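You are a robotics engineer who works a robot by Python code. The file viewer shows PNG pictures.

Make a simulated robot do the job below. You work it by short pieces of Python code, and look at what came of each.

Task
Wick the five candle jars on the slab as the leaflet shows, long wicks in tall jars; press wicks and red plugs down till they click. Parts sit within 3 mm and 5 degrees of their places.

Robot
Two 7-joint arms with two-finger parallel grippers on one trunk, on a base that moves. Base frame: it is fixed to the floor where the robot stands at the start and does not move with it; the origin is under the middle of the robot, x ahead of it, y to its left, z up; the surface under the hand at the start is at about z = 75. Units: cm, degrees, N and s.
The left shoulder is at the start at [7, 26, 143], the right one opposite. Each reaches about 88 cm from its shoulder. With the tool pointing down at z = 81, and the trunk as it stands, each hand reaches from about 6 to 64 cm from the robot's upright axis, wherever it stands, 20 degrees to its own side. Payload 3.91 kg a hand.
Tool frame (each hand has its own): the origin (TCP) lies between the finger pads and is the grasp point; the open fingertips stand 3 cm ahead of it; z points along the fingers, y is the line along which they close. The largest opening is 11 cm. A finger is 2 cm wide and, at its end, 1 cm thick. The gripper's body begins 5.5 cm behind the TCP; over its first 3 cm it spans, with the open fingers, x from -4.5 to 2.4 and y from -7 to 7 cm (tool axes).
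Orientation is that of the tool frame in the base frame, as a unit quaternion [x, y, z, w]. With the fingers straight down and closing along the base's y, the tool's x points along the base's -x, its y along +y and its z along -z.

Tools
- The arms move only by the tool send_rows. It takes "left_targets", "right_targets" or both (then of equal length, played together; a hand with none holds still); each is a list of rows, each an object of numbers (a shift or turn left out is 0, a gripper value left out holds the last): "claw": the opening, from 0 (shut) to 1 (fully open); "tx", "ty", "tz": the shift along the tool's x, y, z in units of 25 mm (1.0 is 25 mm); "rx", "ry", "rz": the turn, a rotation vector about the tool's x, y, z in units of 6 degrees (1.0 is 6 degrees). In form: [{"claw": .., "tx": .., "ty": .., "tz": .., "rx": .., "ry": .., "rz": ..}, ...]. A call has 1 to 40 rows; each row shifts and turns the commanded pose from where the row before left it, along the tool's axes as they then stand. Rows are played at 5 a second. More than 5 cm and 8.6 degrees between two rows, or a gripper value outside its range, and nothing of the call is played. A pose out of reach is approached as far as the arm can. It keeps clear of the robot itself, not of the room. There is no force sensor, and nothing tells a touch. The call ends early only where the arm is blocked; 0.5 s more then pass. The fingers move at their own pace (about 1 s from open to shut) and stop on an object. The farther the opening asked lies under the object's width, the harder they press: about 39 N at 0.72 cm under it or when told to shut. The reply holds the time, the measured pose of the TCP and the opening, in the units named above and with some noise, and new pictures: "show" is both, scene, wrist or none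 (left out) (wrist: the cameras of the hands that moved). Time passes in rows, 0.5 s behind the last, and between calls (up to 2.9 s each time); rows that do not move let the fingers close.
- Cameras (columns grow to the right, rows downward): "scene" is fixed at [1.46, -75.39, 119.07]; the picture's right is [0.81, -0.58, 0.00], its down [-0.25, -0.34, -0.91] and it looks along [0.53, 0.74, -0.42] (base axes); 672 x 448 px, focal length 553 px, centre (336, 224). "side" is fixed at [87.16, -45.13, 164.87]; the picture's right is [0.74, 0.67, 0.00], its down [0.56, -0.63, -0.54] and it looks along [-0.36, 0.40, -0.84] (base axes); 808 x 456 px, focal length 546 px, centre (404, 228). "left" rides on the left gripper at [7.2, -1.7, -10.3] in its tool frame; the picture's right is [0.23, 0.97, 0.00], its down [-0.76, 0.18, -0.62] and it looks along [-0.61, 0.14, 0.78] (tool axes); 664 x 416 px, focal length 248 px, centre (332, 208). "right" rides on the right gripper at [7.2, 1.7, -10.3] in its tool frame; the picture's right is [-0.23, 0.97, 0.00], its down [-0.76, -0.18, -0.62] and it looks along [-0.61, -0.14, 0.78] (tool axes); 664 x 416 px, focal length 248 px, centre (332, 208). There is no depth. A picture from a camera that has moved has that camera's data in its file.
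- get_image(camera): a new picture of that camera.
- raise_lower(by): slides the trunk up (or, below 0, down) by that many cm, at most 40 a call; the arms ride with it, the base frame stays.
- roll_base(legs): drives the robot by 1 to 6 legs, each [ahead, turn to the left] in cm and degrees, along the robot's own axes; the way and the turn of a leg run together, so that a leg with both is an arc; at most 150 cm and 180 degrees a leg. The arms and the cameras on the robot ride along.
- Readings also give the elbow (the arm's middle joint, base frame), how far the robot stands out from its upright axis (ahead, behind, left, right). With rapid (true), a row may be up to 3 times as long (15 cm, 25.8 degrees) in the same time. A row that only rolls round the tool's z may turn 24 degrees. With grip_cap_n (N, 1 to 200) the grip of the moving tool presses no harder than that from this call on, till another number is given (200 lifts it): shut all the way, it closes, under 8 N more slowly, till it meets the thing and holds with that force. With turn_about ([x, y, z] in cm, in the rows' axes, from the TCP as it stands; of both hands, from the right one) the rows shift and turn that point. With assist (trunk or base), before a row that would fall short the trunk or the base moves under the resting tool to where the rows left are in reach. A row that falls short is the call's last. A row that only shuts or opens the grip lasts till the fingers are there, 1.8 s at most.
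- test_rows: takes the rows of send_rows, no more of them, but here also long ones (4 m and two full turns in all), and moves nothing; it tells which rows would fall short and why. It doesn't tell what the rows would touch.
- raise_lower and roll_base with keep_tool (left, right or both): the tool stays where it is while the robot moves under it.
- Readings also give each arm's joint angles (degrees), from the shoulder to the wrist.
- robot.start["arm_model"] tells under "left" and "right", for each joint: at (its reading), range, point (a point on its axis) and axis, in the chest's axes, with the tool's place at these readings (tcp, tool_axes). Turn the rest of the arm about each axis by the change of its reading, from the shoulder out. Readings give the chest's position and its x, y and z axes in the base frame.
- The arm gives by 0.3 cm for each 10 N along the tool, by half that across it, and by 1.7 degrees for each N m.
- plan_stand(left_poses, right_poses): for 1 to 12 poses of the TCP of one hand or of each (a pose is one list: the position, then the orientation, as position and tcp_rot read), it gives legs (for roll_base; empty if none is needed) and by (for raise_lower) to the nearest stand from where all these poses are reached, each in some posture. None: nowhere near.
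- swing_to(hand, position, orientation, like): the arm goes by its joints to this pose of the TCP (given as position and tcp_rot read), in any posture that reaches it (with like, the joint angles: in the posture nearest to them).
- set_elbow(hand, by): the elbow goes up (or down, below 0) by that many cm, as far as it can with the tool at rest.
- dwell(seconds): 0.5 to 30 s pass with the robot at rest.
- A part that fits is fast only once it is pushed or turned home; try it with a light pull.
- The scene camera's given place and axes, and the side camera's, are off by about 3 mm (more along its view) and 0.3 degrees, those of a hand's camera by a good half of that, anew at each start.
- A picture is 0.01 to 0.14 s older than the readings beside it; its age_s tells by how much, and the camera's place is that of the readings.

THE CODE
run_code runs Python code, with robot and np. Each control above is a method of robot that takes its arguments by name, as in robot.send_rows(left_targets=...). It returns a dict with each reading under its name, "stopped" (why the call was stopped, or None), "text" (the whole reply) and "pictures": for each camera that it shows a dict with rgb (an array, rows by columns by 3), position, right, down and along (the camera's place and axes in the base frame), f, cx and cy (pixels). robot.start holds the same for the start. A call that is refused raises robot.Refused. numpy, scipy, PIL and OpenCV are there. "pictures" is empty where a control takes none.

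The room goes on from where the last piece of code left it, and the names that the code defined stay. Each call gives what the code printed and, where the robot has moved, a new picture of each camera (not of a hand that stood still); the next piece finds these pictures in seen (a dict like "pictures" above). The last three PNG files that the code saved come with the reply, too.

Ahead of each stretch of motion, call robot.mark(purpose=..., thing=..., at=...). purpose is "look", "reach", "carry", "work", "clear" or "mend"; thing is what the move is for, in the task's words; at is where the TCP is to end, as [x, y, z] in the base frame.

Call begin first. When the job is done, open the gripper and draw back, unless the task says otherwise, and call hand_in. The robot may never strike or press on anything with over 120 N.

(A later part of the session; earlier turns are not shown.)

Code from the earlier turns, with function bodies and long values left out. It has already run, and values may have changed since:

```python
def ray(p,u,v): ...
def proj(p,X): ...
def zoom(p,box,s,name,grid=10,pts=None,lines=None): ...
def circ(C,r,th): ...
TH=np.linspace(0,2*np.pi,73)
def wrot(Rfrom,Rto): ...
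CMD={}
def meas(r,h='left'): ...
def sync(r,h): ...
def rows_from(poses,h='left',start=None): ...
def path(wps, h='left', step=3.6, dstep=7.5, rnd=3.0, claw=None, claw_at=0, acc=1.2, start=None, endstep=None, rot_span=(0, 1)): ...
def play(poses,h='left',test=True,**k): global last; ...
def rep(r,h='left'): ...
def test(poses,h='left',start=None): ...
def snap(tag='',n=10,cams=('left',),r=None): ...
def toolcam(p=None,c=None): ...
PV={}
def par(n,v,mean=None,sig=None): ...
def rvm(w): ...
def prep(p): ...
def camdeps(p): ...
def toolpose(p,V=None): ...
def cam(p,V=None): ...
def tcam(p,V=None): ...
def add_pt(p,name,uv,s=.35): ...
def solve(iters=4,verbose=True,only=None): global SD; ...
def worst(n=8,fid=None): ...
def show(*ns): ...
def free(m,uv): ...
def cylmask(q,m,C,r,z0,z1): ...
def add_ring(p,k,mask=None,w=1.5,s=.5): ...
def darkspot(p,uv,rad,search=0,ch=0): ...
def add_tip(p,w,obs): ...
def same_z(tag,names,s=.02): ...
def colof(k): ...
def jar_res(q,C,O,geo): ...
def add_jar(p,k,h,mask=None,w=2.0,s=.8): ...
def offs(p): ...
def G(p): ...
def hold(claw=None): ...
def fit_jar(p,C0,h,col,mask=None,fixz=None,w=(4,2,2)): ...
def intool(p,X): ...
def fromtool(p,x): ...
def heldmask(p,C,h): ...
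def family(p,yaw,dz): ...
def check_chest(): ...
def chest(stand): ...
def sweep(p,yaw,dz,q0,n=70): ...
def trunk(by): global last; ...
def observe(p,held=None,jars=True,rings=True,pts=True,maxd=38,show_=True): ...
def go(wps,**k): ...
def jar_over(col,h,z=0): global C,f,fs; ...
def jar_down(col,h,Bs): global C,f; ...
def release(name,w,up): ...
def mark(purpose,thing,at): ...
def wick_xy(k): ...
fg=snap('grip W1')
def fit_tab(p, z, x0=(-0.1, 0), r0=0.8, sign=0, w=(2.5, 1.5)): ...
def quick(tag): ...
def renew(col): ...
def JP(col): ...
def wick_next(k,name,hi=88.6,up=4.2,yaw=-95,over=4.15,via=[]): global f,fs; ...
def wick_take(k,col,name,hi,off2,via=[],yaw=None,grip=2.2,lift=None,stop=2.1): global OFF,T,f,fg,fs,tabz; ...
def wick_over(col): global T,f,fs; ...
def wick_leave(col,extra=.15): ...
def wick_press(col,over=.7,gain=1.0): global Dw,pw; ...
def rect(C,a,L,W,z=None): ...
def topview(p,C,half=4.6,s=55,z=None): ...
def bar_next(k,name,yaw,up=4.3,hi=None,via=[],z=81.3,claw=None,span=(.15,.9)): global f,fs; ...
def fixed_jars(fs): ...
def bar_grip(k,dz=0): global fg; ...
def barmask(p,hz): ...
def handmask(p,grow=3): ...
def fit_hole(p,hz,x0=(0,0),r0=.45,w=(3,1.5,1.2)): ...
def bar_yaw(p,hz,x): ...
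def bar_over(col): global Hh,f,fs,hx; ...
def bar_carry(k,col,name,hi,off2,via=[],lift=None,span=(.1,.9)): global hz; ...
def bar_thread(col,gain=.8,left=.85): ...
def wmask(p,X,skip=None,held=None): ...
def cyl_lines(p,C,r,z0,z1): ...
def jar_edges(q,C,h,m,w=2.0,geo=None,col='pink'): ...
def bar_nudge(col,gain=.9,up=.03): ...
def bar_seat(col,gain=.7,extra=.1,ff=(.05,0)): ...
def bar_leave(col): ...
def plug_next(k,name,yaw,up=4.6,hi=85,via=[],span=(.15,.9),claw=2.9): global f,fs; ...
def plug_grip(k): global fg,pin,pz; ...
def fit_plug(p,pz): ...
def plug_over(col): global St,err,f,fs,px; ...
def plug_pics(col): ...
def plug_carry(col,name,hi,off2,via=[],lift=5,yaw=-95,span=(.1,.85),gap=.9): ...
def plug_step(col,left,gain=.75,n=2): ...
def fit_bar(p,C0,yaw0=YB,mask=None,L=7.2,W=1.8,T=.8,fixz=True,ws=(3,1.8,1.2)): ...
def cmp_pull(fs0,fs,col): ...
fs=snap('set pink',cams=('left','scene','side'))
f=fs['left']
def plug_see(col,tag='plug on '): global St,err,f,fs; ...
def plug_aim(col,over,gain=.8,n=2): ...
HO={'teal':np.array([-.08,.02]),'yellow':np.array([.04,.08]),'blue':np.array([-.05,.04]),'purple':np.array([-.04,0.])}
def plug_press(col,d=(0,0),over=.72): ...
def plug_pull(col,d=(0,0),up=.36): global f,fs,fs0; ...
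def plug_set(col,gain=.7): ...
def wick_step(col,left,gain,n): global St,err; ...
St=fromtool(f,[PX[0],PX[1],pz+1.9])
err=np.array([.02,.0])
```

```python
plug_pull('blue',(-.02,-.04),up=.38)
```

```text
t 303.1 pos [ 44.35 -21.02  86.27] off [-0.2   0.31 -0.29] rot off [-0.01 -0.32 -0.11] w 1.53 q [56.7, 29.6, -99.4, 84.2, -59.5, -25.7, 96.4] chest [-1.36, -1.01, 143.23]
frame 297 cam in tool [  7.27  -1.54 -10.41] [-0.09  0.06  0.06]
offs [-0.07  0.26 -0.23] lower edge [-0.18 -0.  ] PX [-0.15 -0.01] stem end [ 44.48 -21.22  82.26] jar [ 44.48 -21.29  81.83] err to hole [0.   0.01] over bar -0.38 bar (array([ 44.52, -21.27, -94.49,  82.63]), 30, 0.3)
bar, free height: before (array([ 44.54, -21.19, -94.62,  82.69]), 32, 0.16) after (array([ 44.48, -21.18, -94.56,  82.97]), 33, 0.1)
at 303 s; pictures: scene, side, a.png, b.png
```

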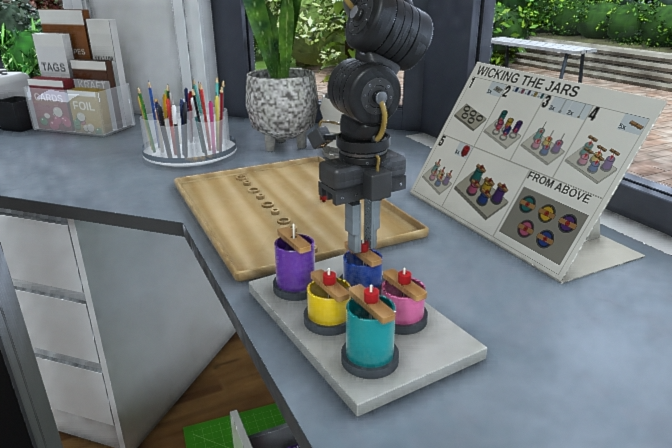

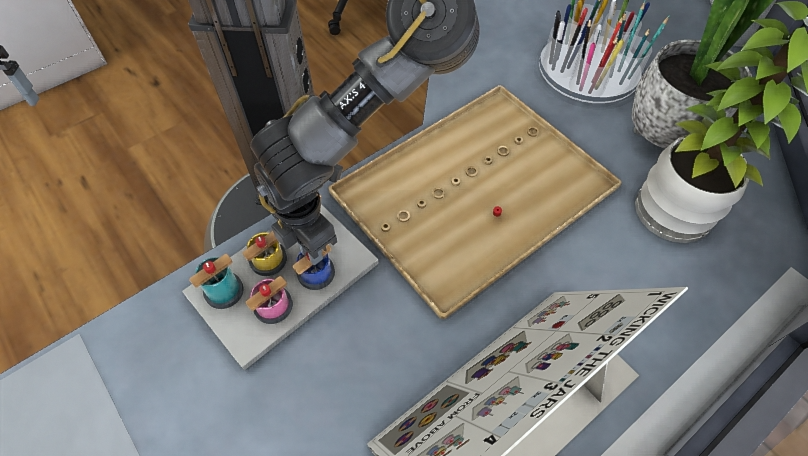

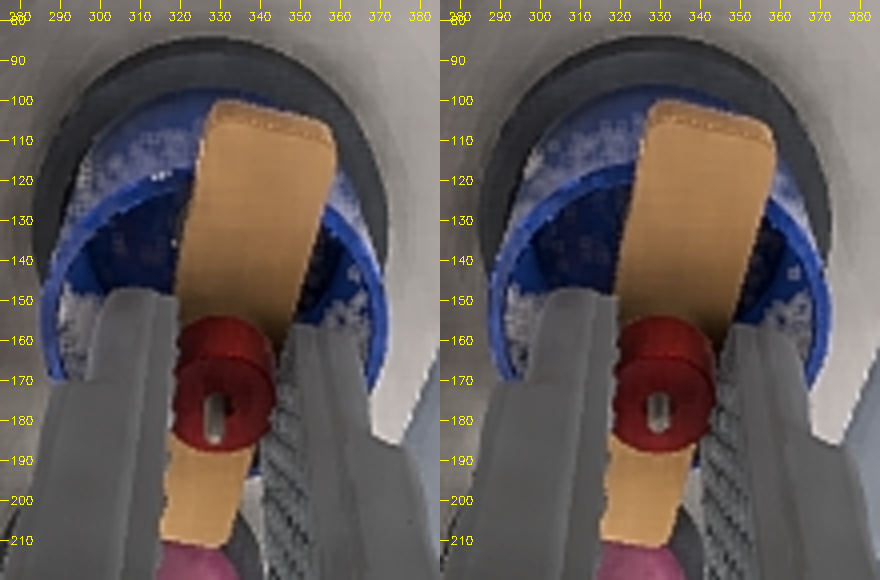

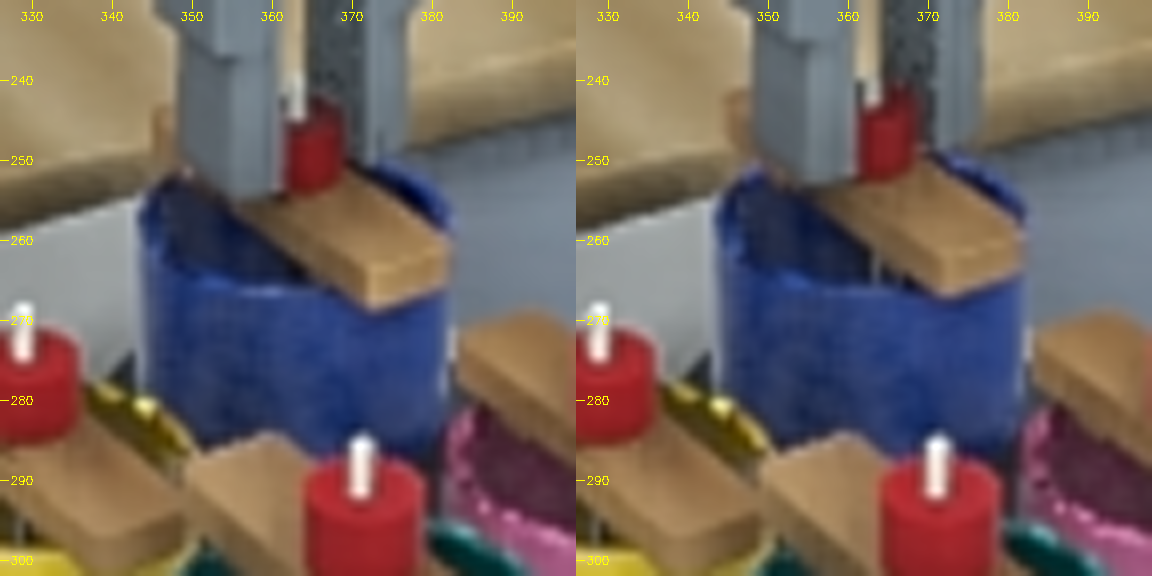

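```python
plug_set('blue',gain=.5)
```

```text
t 303.8 pos [ 44.39 -21.12  85.99] off [-0.16  0.24 -0.18] rot off [-0.01 -0.32 -0.11] w 1.53 q [56.4, 29.3, -99.4, 83.7, -59.2, -25.7, 96.1] chest [-1.35, -1.01, 143.25]
frame 300 cam in tool [  7.29  -1.78 -10.29] [0.04 0.11 0.04]
offs [-0.14  0.28 -0.13] lower edge [-0.18 -0.  ] PX [-0.15 -0.01] stem end [ 44.41 -21.23  81.97] jar [ 44.48 -21.29  81.83] err to hole [-0.07 -0.01] over bar -0.66 bar (array([ 44.41, -21.21, -94.55,  82.63]), 33, 0.16)
at 304 s; pictures: scene, side, a.png
```

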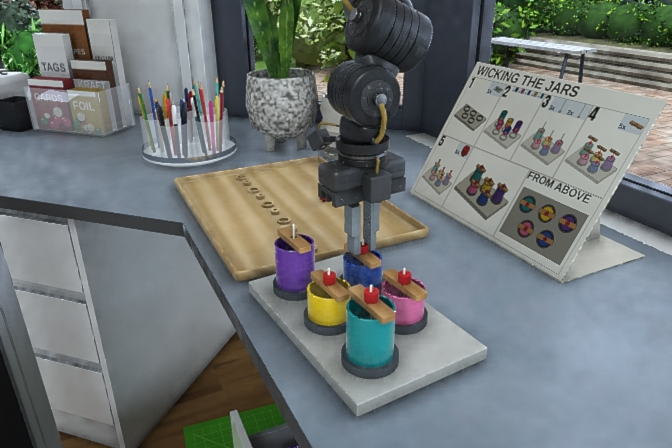

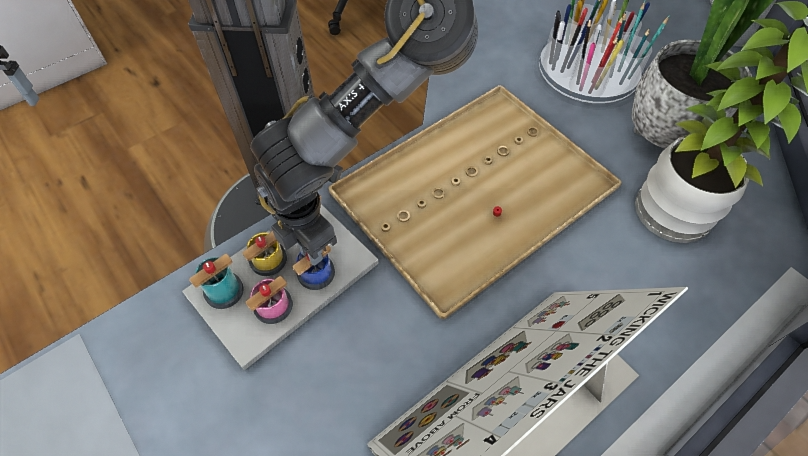

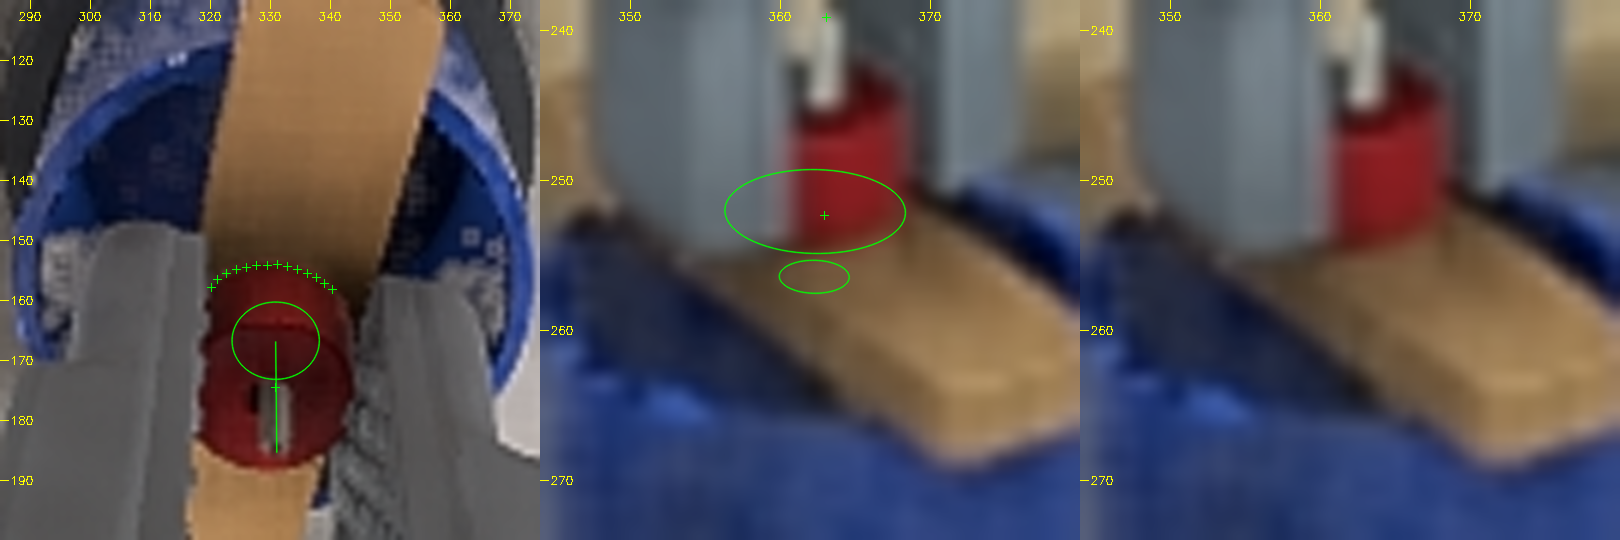

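```python
gs=cam(fs['side']);gc=cam(fs['scene'])
o,d=ray(gs,672,212);print('white pot base',o+d*(75-o[2])/d[2])
o,d=ray(gc,350,152);print('white pot base',o+d*(75-o[2])/d[2])
for z in (90,95,100,105,110):
    o,d=ray(gs,692,160);print(z,o+d*(z-o[2])/d[2],proj(gc,o+d*(z-o[2])/d[2]))
print(PV['P5'])
```

```text
white pot base [85.97 36.26 75.  ]
white pot base [86.15 36.82 75.  ]
90 [83.53 35.3  90.  ] [345.46  97.34]
95 [83.78 29.92 95.  ] [359.77  79.88]
100 [ 84.03  24.55 100.  ] [375.43  60.76]
105 [ 84.28  19.17 105.  ] [392.64  39.75]
110 [ 84.53  13.8  110.  ] [411.65  16.54]
[60.54 11.95 77.19]
at 304 s; pictures: none, as the robot has not moved
```

```python
r=release('red plug on the blue jar',2.35,4.4)
OFF=np.array([-.04,.02,-.10])
plug_next('P5','red plug for the purple jar',-95,up=4.4,hi=85.5)
print(offs(f))
```

```text
t 304.5 pos [ 44.36 -21.09  85.96] off [-0.19  0.27 -0.21] rot off [-0.01 -0.32 -0.11] w 2.31 q [56.4, 29.3, -99.4, 83.8, -59.2, -25.8, 96.1] chest [-1.33, -1.01, 143.25]
t 308.1 pos [60.43 12.16 81.29] off [-0.15  0.23 -0.03] rot off [ 0.23 -0.25 -0.11] w 2.94 q [40.1, 65.3, -105.2, 78.7, -26.4, -8.2, 57.7] chest [-1.44, -1.06, 143.06]
frame 303 cam in tool [  7.17  -1.6  -10.38] [-0.08 -0.06  0.19]
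cost 3061.9 step 0.0
{'P5': 1, 'H3': 1}
[(0.4, (303, 'H3')), (0.2, (303, 'P5'))]
frame corr [ 0.01 -0.06  0.01 -0.02 -0.    0.03] offs (array([-0.1 ,  0.13,  0.02]), array([ 0.2 , -0.3 , -0.19]))
plug in tool [-0.12  0.05  4.15]
(array([-0.1 ,  0.13,  0.02]), array([ 0.2 , -0.3 , -0.19]))
at 308 s; pictures: scene, left, side, a.png
```

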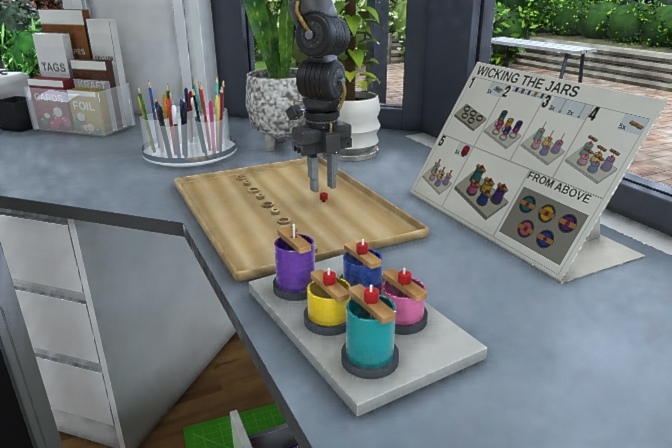

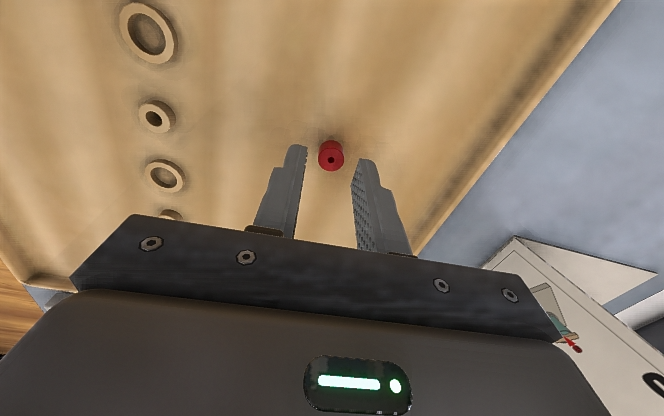

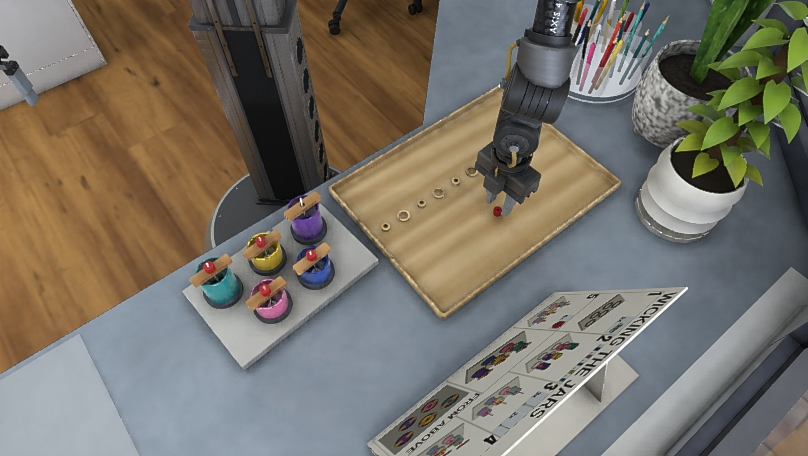

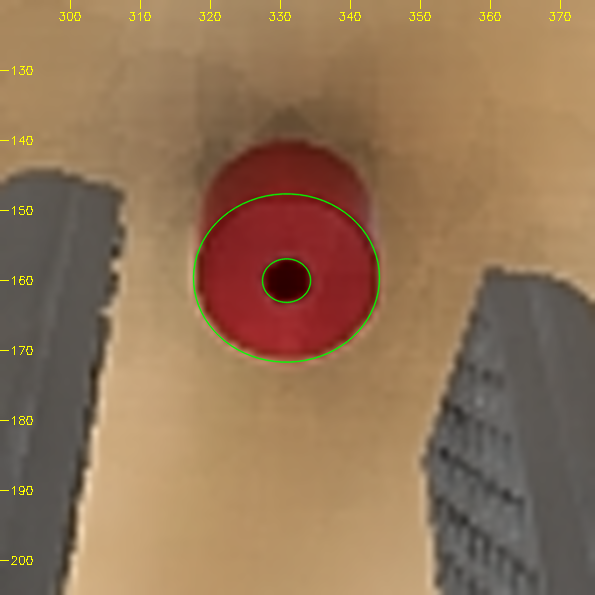

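```python
OFF=np.array([-.05,.13,-.03])
plug_grip('P5')
g=cam(fg);zoom(g,(290,120,375,205),7,'a.png',lines=[proj(g,circ(PV['P5'],r_,TH)) for r_ in(.22,.85)])
```

```text
t 309.6 pos [60.59 12.08 79.29] off [-0.    0.25 -0.05] rot off [ 0.23 -0.25 -0.11] w 2.94 q [38.1, 62.4, -105.1, 73.8, -24.5, -6.3, 57.1] chest [-1.43, -1.07, 143.06]
frame 306 cam in tool [  7.26  -1.7  -10.34] [-0.17  0.05 -0.02]
plug in tool [-0.19 -0.08  2.11]
t 310.3 pos [60.59 12.1  79.33] off [-0.    0.27 -0.01] rot off [ 0.08 -0.08 -0.27] w 1.48 q [39.0, 62.0, -107.3, 73.3, -23.3, -5.7, 57.8] chest [-1.49, -0.96, 143.23]
frame 307 cam in tool [  7.2   -1.71 -10.29] [-0.11  0.14  0.04]
plug in tool [-0.16 -0.06  2.11] (array([-0.15, -0.02,  2.11]), array([-0.18, -0.01]))
at 310 s; pictures: scene, left, side, a.png
```

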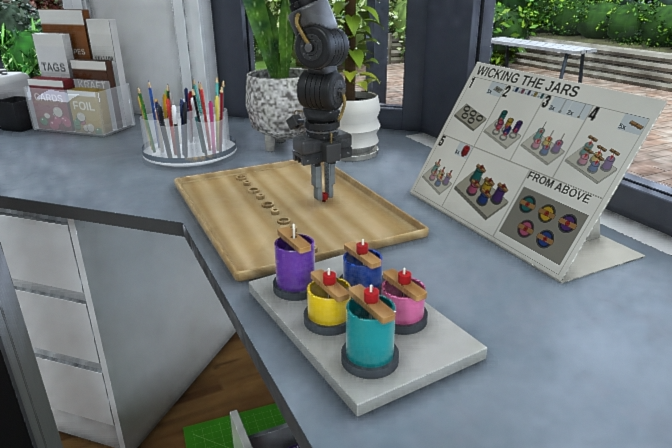

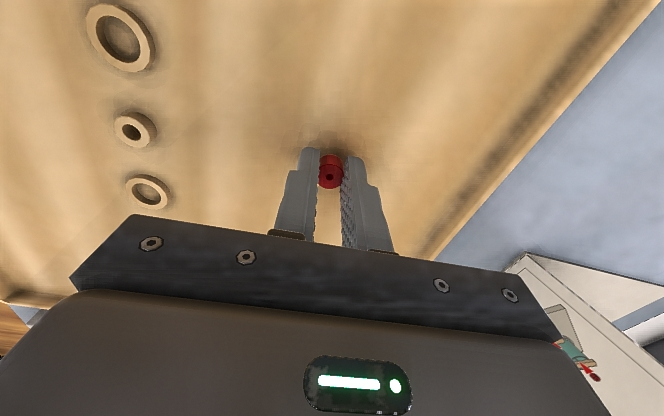

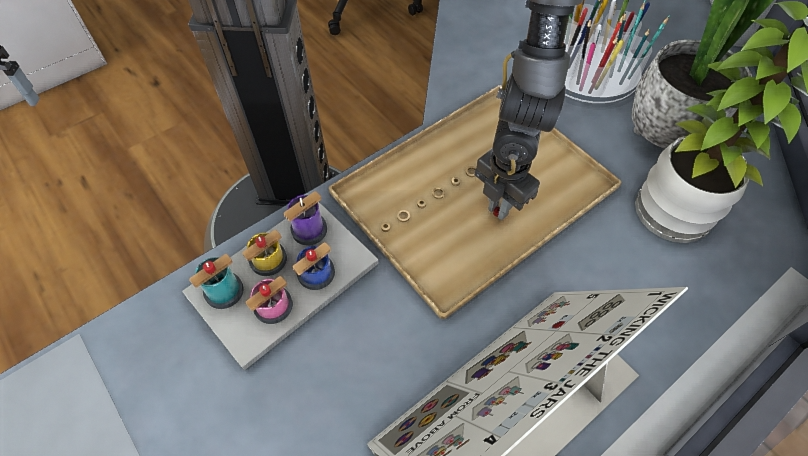

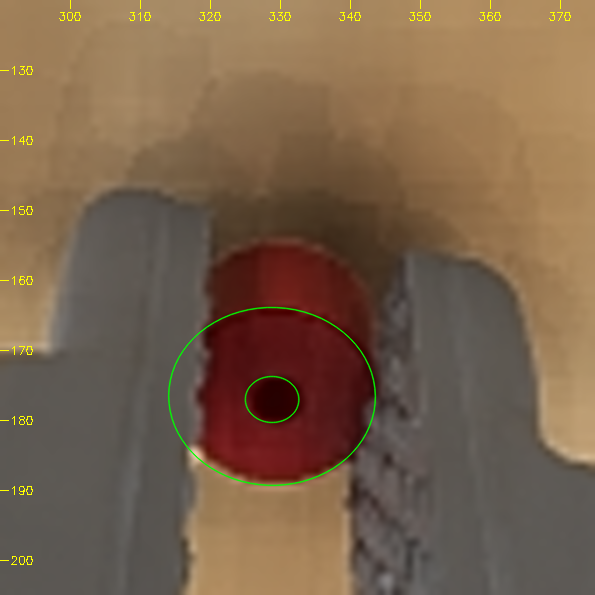

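```python
pz=2.11;PX=np.array([-.165,-.01])
plug_carry('purple','red plug for the purple jar',93.0,np.array([-.07,.24-.165,-.14]),via=[(46,-4.8,92.8)],lift=4.5,gap=.78)
St=fromtool(f,[PX[0],PX[1],pz+1.9]);err=St[:2]-JP('purple')[:2];print('err',err)
```

```text
t 314.6 pos [ 36.52 -15.74  92.13] off [-0.12  0.16 -0.05] rot off [ 0.08 -0.08 -0.27] w 1.48 q [60.9, 30.7, -105.6, 110.9, -68.6, -34.0, 123.4] chest [-1.39, -1.08, 143.05]
frame 308 cam in tool [  7.32  -1.78 -10.29] [-0.28  0.27 -0.05]
cost 3082.7 step 0.0
{'Rteal': 1, 'Rpurple': 13, 'Rblue': 12, 'Syellow+': 22, 'Spurple+': 41, 'Sblue+': 30}
[(0.7, (308, 'Sblue+')), (0.5, (308, 'Spurple+')), (0.2, (308, 'Syellow+')), (0.2, (308, 'Rpurple'))]
frame corr [-0.02  0.01 -0.01  0.01  0.01  0.04] offs (array([-0.17,  0.21, -0.05]), array([-0.03, -0.17, -0.15]))
bore [-0.14 -0.02  2.11] lower edge [-0.19  0.02] stem end [ 36.46 -15.83  88.11] jar [ 36.57 -15.82  84.37] err [-0.11 -0.01] over wick 0.87
err [-0.11 -0.03]
at 315 s; pictures: scene, left, side, a.png
```

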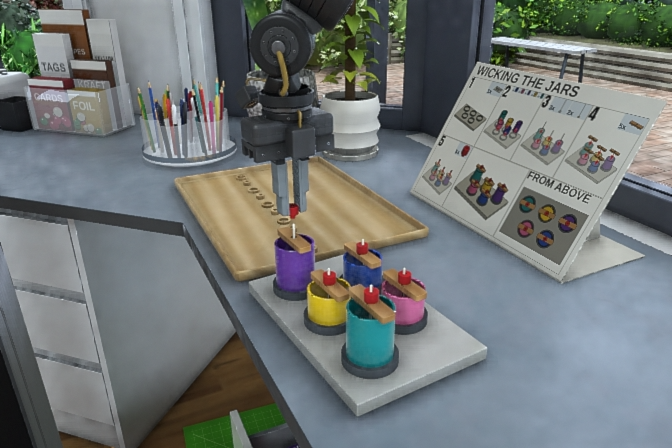

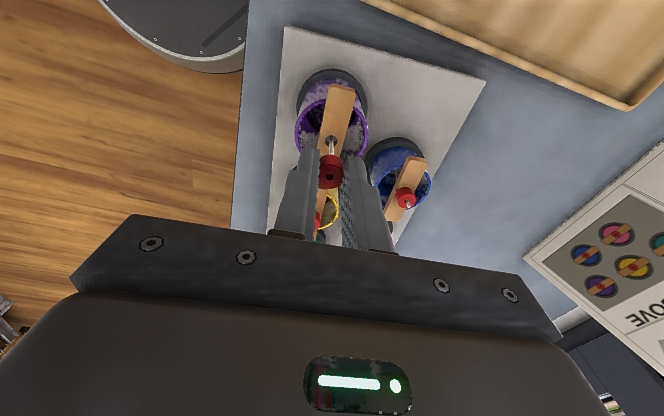

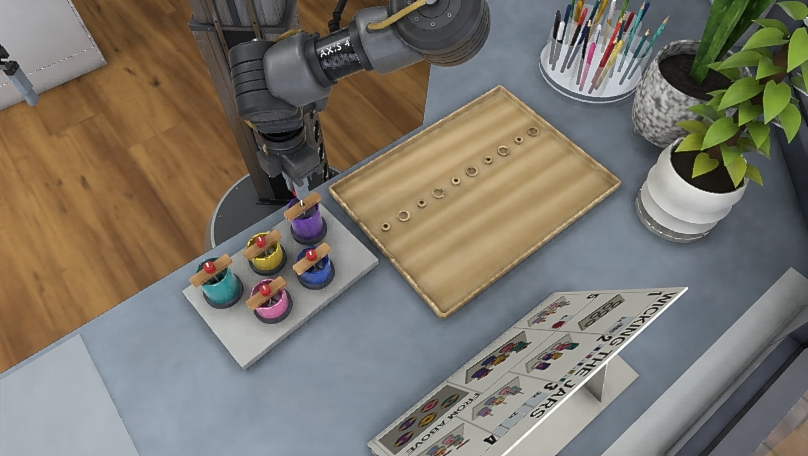

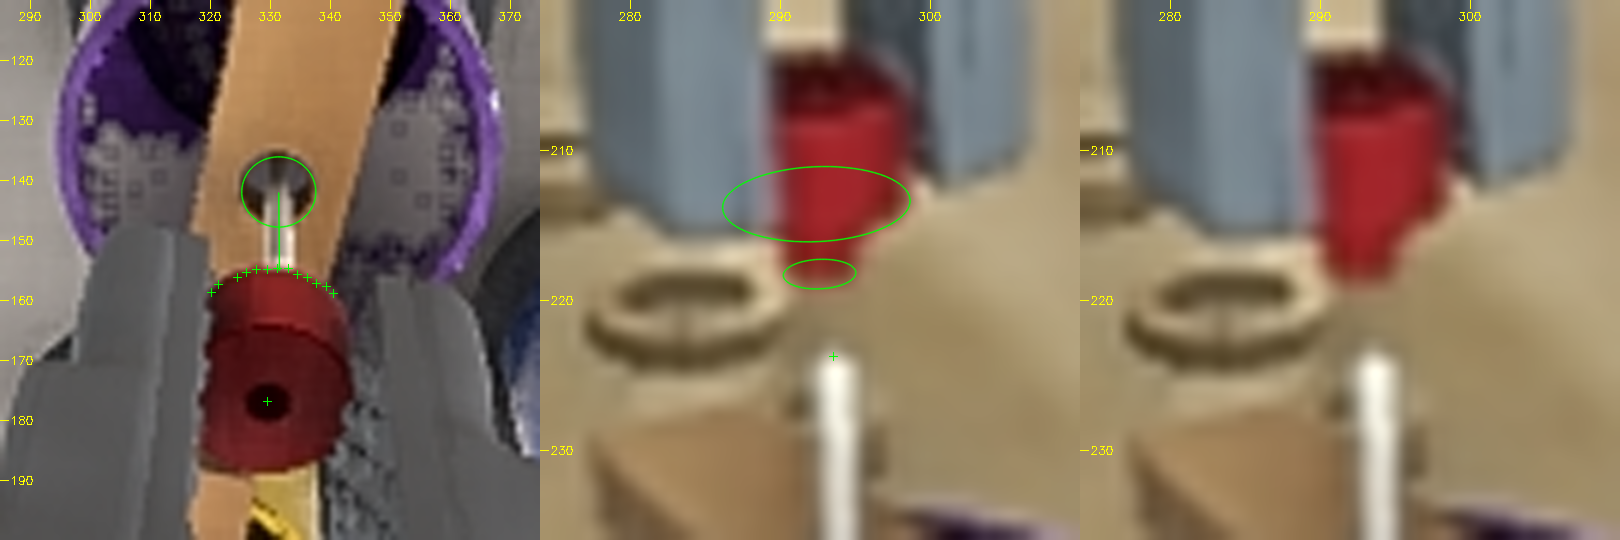

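```python
wick_step('purple',.24,.45,2)
```

```text
t 315.3 pos [ 36.52 -15.62  91.56] off [-0.17  0.26  0.01] rot off [ 0.08 -0.08 -0.27] w 1.48 q [60.2, 30.7, -105.7, 109.8, -67.6, -34.3, 122.1] chest [-1.4, -1.09, 143.04]
frame 311 cam in tool [  7.19  -1.8  -10.22] [-0.22  0.19 -0.05]
cost 3112.7 step 0.001
{'Rteal': 1, 'Rpurple': 14, 'Rblue': 11, 'Syellow+': 22, 'Spurple+': 38, 'Sblue+': 31}
[(0.9, (311, 'Sblue+')), (0.5, (311, 'Spurple+')), (0.5, (311, 'Syellow+')), (0.2, (311, 'Rpurple'))]
frame corr [ 0.04  0.01 -0.    0.02  0.    0.04] offs (array([-0.18,  0.25, -0.03]), array([ 0.01, -0.15, -0.17]))
bore [-0.14 -0.02  2.11] lower edge [-0.19  0.01] stem end [ 36.49 -15.77  87.52] jar [ 36.57 -15.82  84.37] err [-0.08  0.05] over wick 0.27
err [-0.07  0.03] offs [-0.18  0.25 -0.03]
at 315 s; pictures: scene, left, side, a.png
```

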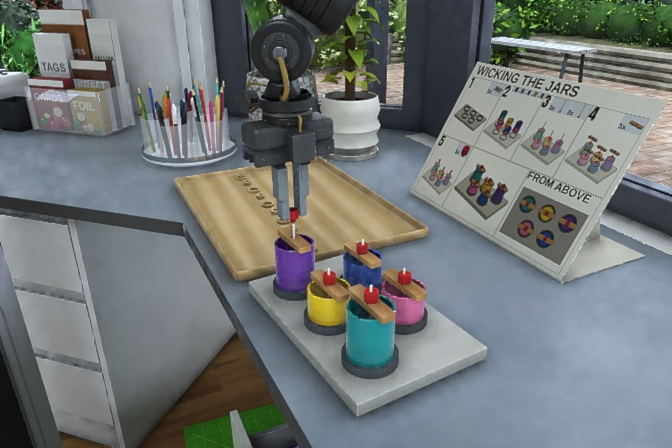

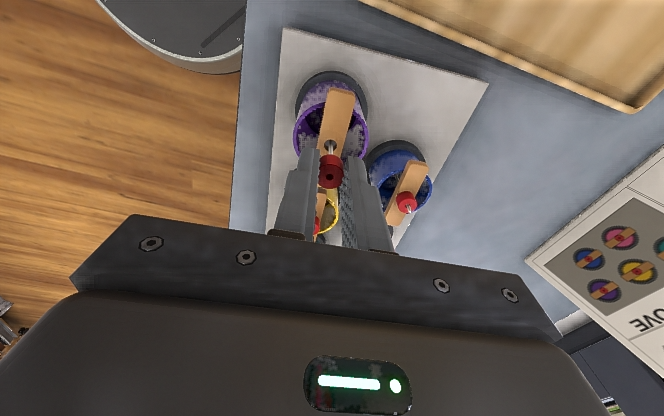

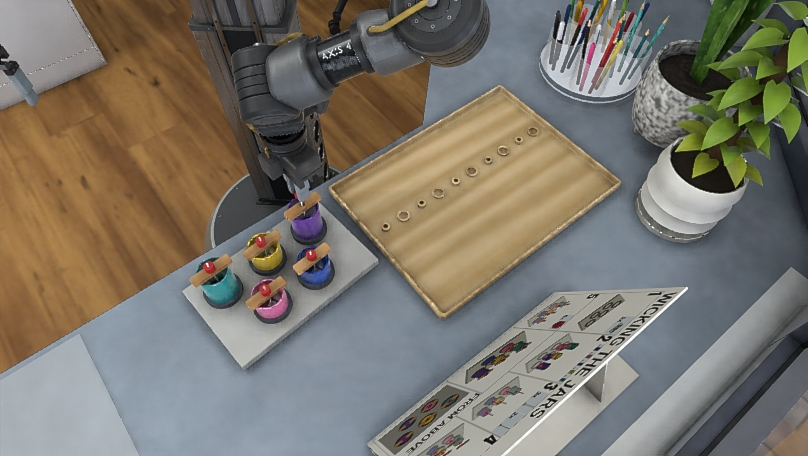

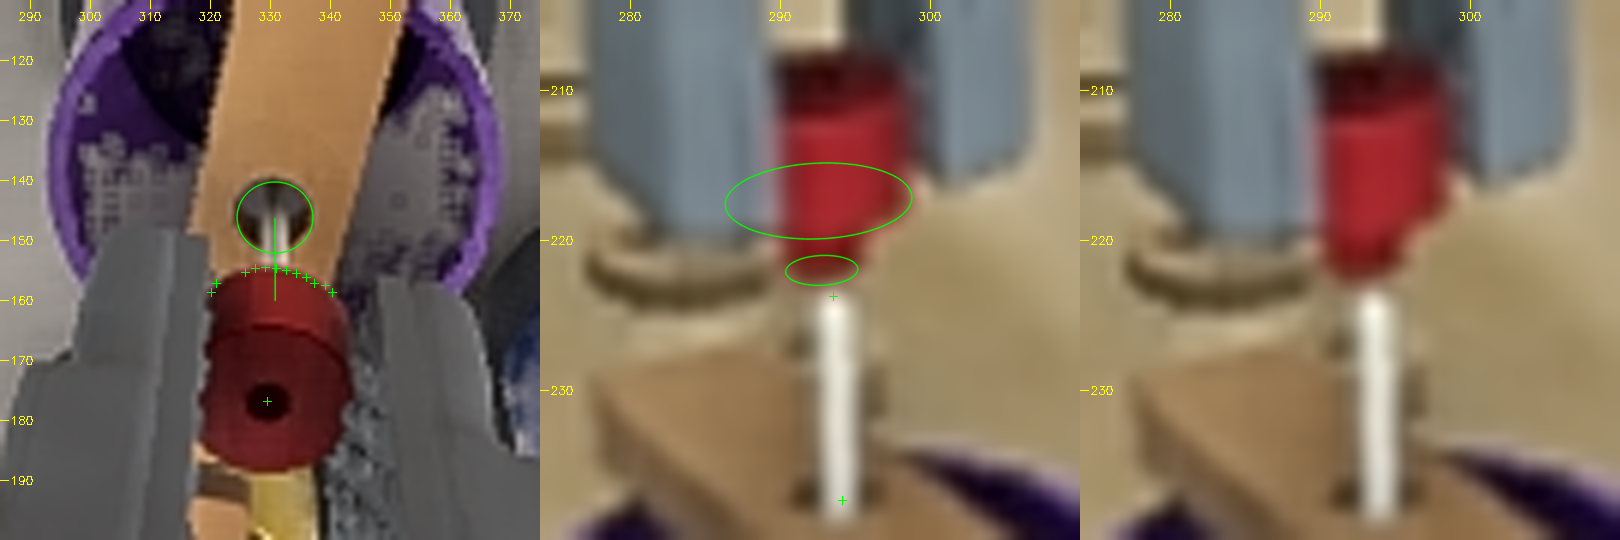

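```python
mark('work','red plug on the purple jar',[36.57,-15.65,88.5])
wick_step('purple',-.36,.7,4)
```

```text
t 316.5 pos [ 36.7  -15.68  90.84] off [-0.04  0.22 -0.08] rot off [ 0.08 -0.08 -0.27] w 1.48 q [59.6, 30.8, -105.7, 108.6, -66.6, -34.5, 120.4] chest [-1.41, -1.1, 143.05]
frame 314 cam in tool [  7.39  -1.74 -10.23] [-0.21  0.21  0.02]
cost 3129.4 step 0.0
{'Rpurple': 14, 'Rblue': 12, 'Syellow+': 24, 'Spurple+': 37, 'Sblue+': 27}
[(0.6, (314, 'Sblue+')), (0.4, (314, 'Spurple+')), (0.2, (314, 'Syellow+')), (0.2, (314, 'Rpurple'))]
frame corr [-0.06 -0.04  0.04 -0.02 -0.    0.03] offs (array([-0.1 ,  0.26, -0.08]), array([-0.02, -0.19, -0.2 ]))
bore [-0.14 -0.02  2.11] lower edge [-0.17  0.  ] stem end [ 36.62 -15.78  86.84] jar [ 36.57 -15.82  84.37] err [0.05 0.04] over wick -0.41
err [0.06 0.01] offs [-0.1   0.26 -0.08]
at 317 s; pictures: scene, left, side, a.png
```

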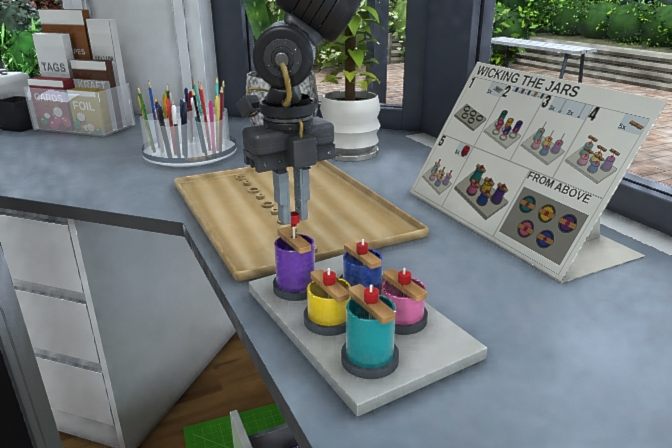

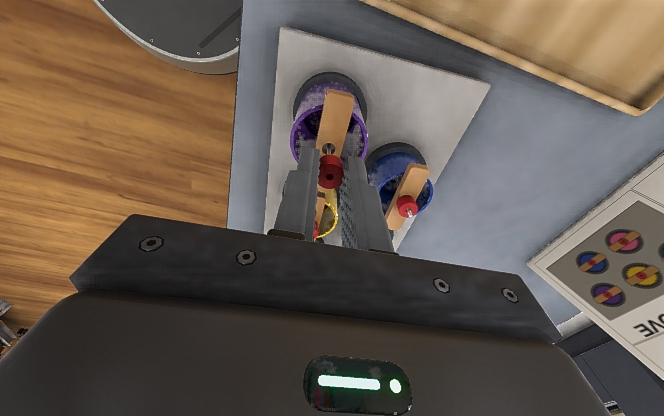

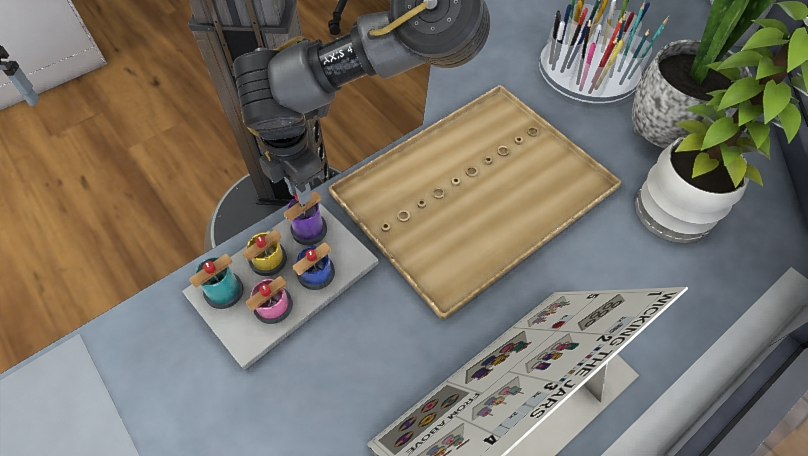

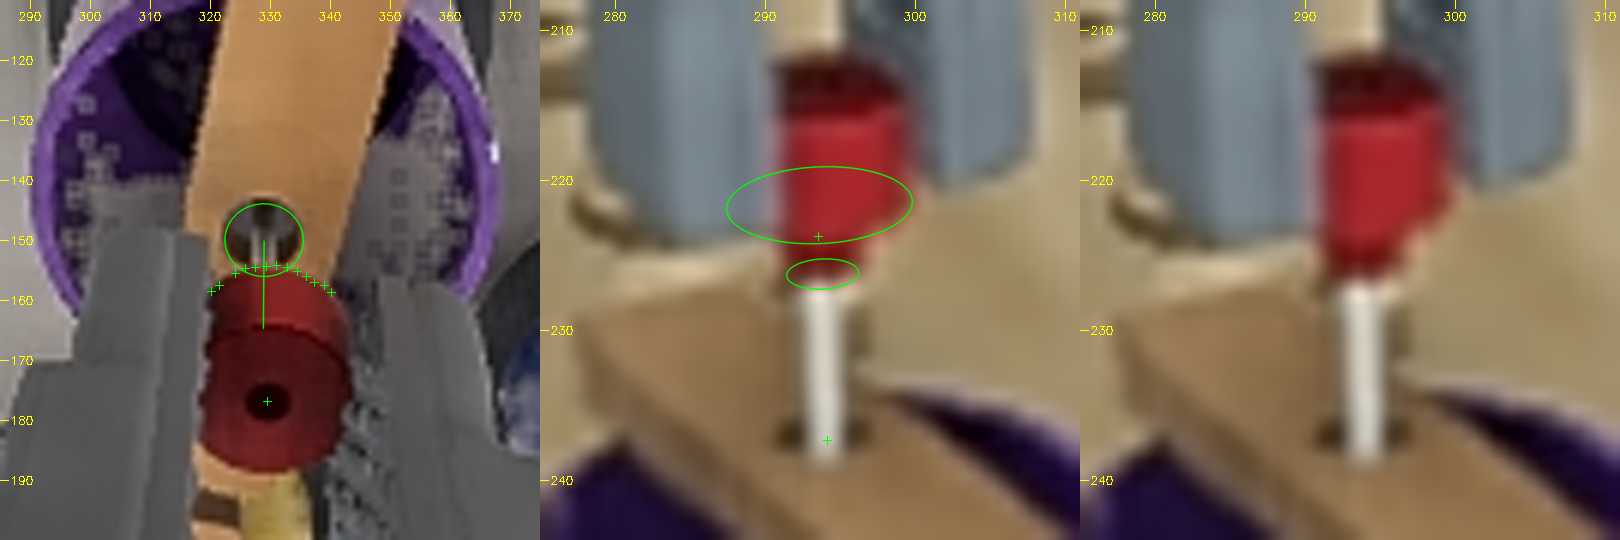

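```python
HO['purple']=np.array([-.01,.06])
err=St[:2]-JP('purple')[:2]-HO['purple'];print(err)
plug_aim('purple',.12,gain=.6,n=3)
```

```text
[ 0.07 -0.05]
t 317.5 pos [ 36.65 -15.7   89.39] off [-0.05  0.17  0.02] rot off [ 0.08 -0.08 -0.27] w 1.48 q [58.0, 30.6, -105.9, 105.8, -64.1, -34.9, 117.1] chest [-1.43, -1.12, 143.05]
frame 317 cam in tool [  7.32  -1.69 -10.2 ] [-0.14  0.15  0.02]
offs [ 0.01  0.2  -0.01] lower edge [-0.18 -0.  ] PX [-0.17 -0.01] stem end [ 36.69 -15.84  85.35] jar [ 36.57 -15.82  84.37] err to hole [ 0.13 -0.08] over bar 0.18 bar (array([ 36.55, -15.74, -94.86,  85.17]), 33, 0.18)
at 317 s; pictures: scene, left, side, a.png
```

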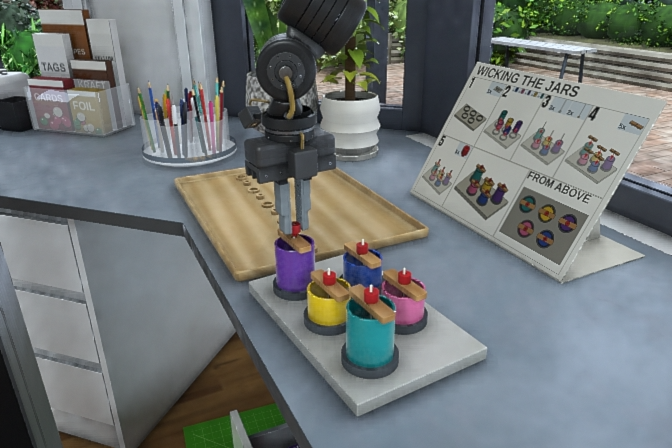

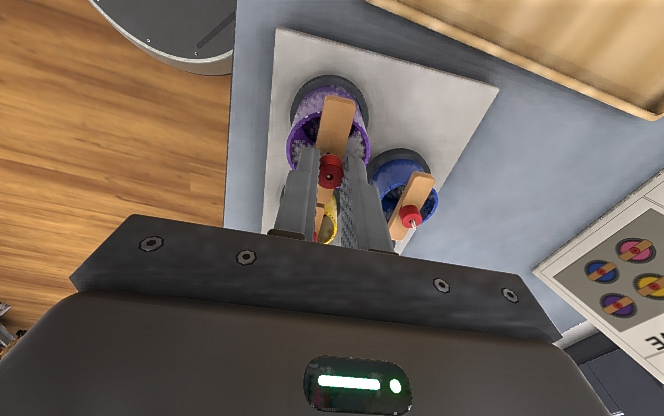

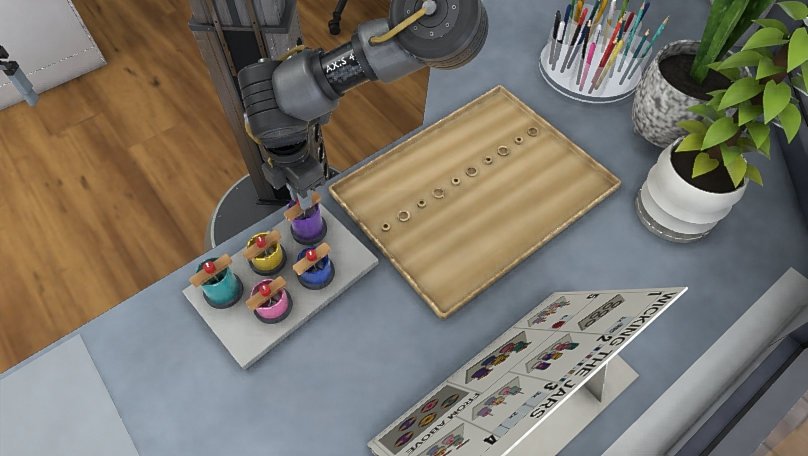

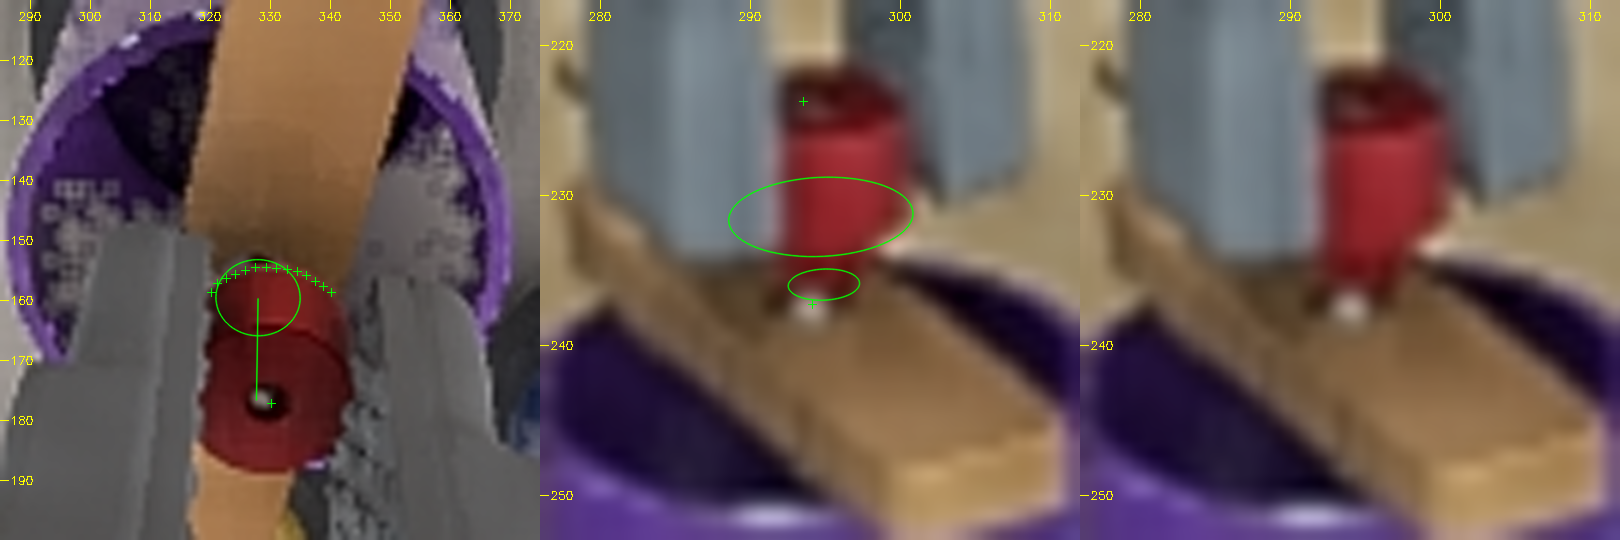

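```python
p0,Rr=CMD['left'];d=np.array([-.105,.07,0])
r=play([(p0+d+[0,0,-.05],Rr,None),(p0+d+[0,0,-.18],Rr,None),(p0+d+[0,0,-.5],Rr,None)])
plug_see('purple')
```

```text
t 318.5 pos [ 36.52 -15.62  88.77] off [-0.07  0.18 -0.1 ] rot off [-0.01 -0.16 -0.11] w 1.48 q [57.2, 30.3, -106.0, 104.9, -63.3, -35.3, 116.4] chest [-1.41, -1.11, 143.04]
frame 320 cam in tool [  7.26  -1.83 -10.31] [-0.06  0.06  0.08]
offs [-0.06  0.21 -0.11] lower edge [-0.18  0.  ] PX [-0.17 -0.01] stem end [ 36.53 -15.76  84.75] jar [ 36.57 -15.82  84.37] err to hole [-0.03  0.  ] over bar -0.42 bar (array([ 36.53, -15.75, -94.5 ,  85.17]), 32, 0.13)
at 319 s; pictures: scene, left, side, a.png
```

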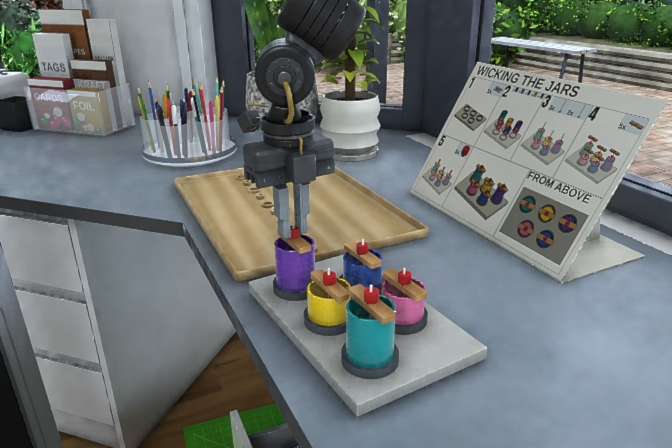

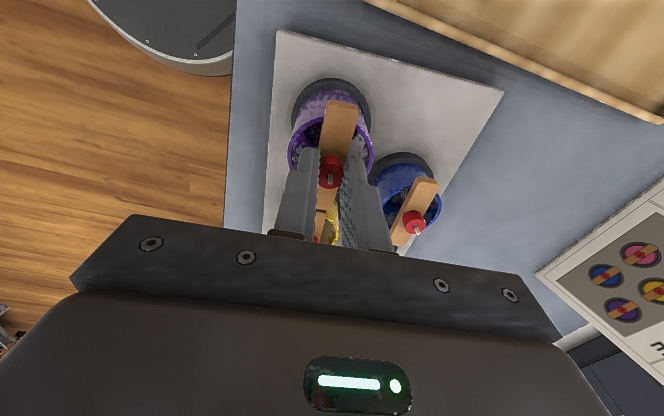

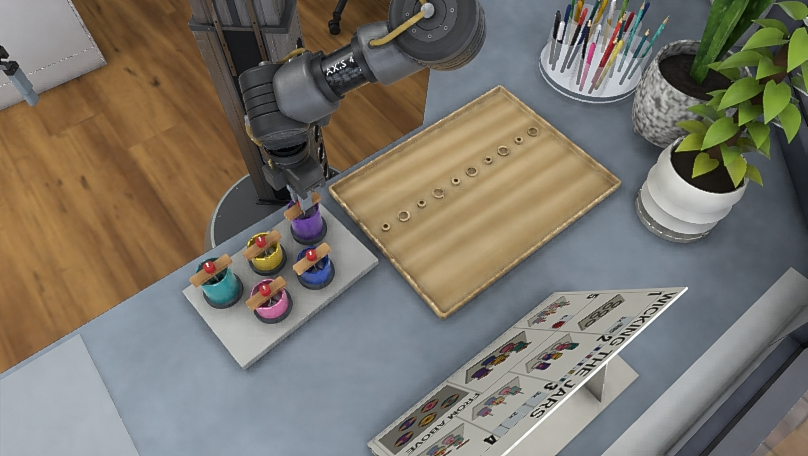

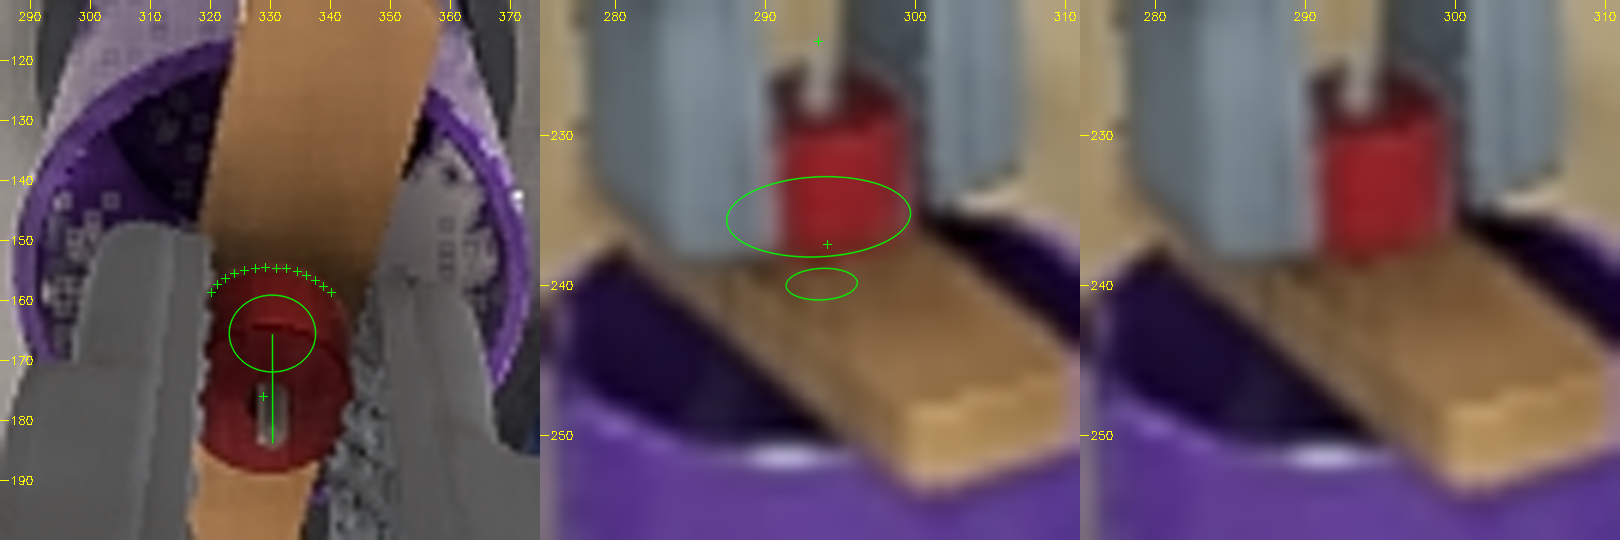

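```python
plug_press('purple',(.01,-.02),over=.8)
```

```text
t 319.6 pos [ 36.53 -15.62  88.45] off [-0.07  0.2   0.62] rot off [-0.27 -0.56 -0.11] w 1.48 q [56.8, 30.2, -106.0, 104.3, -62.9, -35.8, 115.8] chest [-1.56, -0.9, 143.04]
frame 323 cam in tool [  7.31  -1.78 -10.33] [-0.05  0.11  0.08]
offs [-0.08  0.24  0.65] lower edge [-0.19 -0.01] PX [-0.17 -0.01] stem end [ 36.54 -15.76  84.47] jar [ 36.57 -15.82  84.37] err to hole [-0.02  0.  ] over bar -0.7 bar (array([ 36.53, -15.73, -94.66,  85.17]), 32, 0.08)
at 320 s; pictures: scene, side, a.png
```

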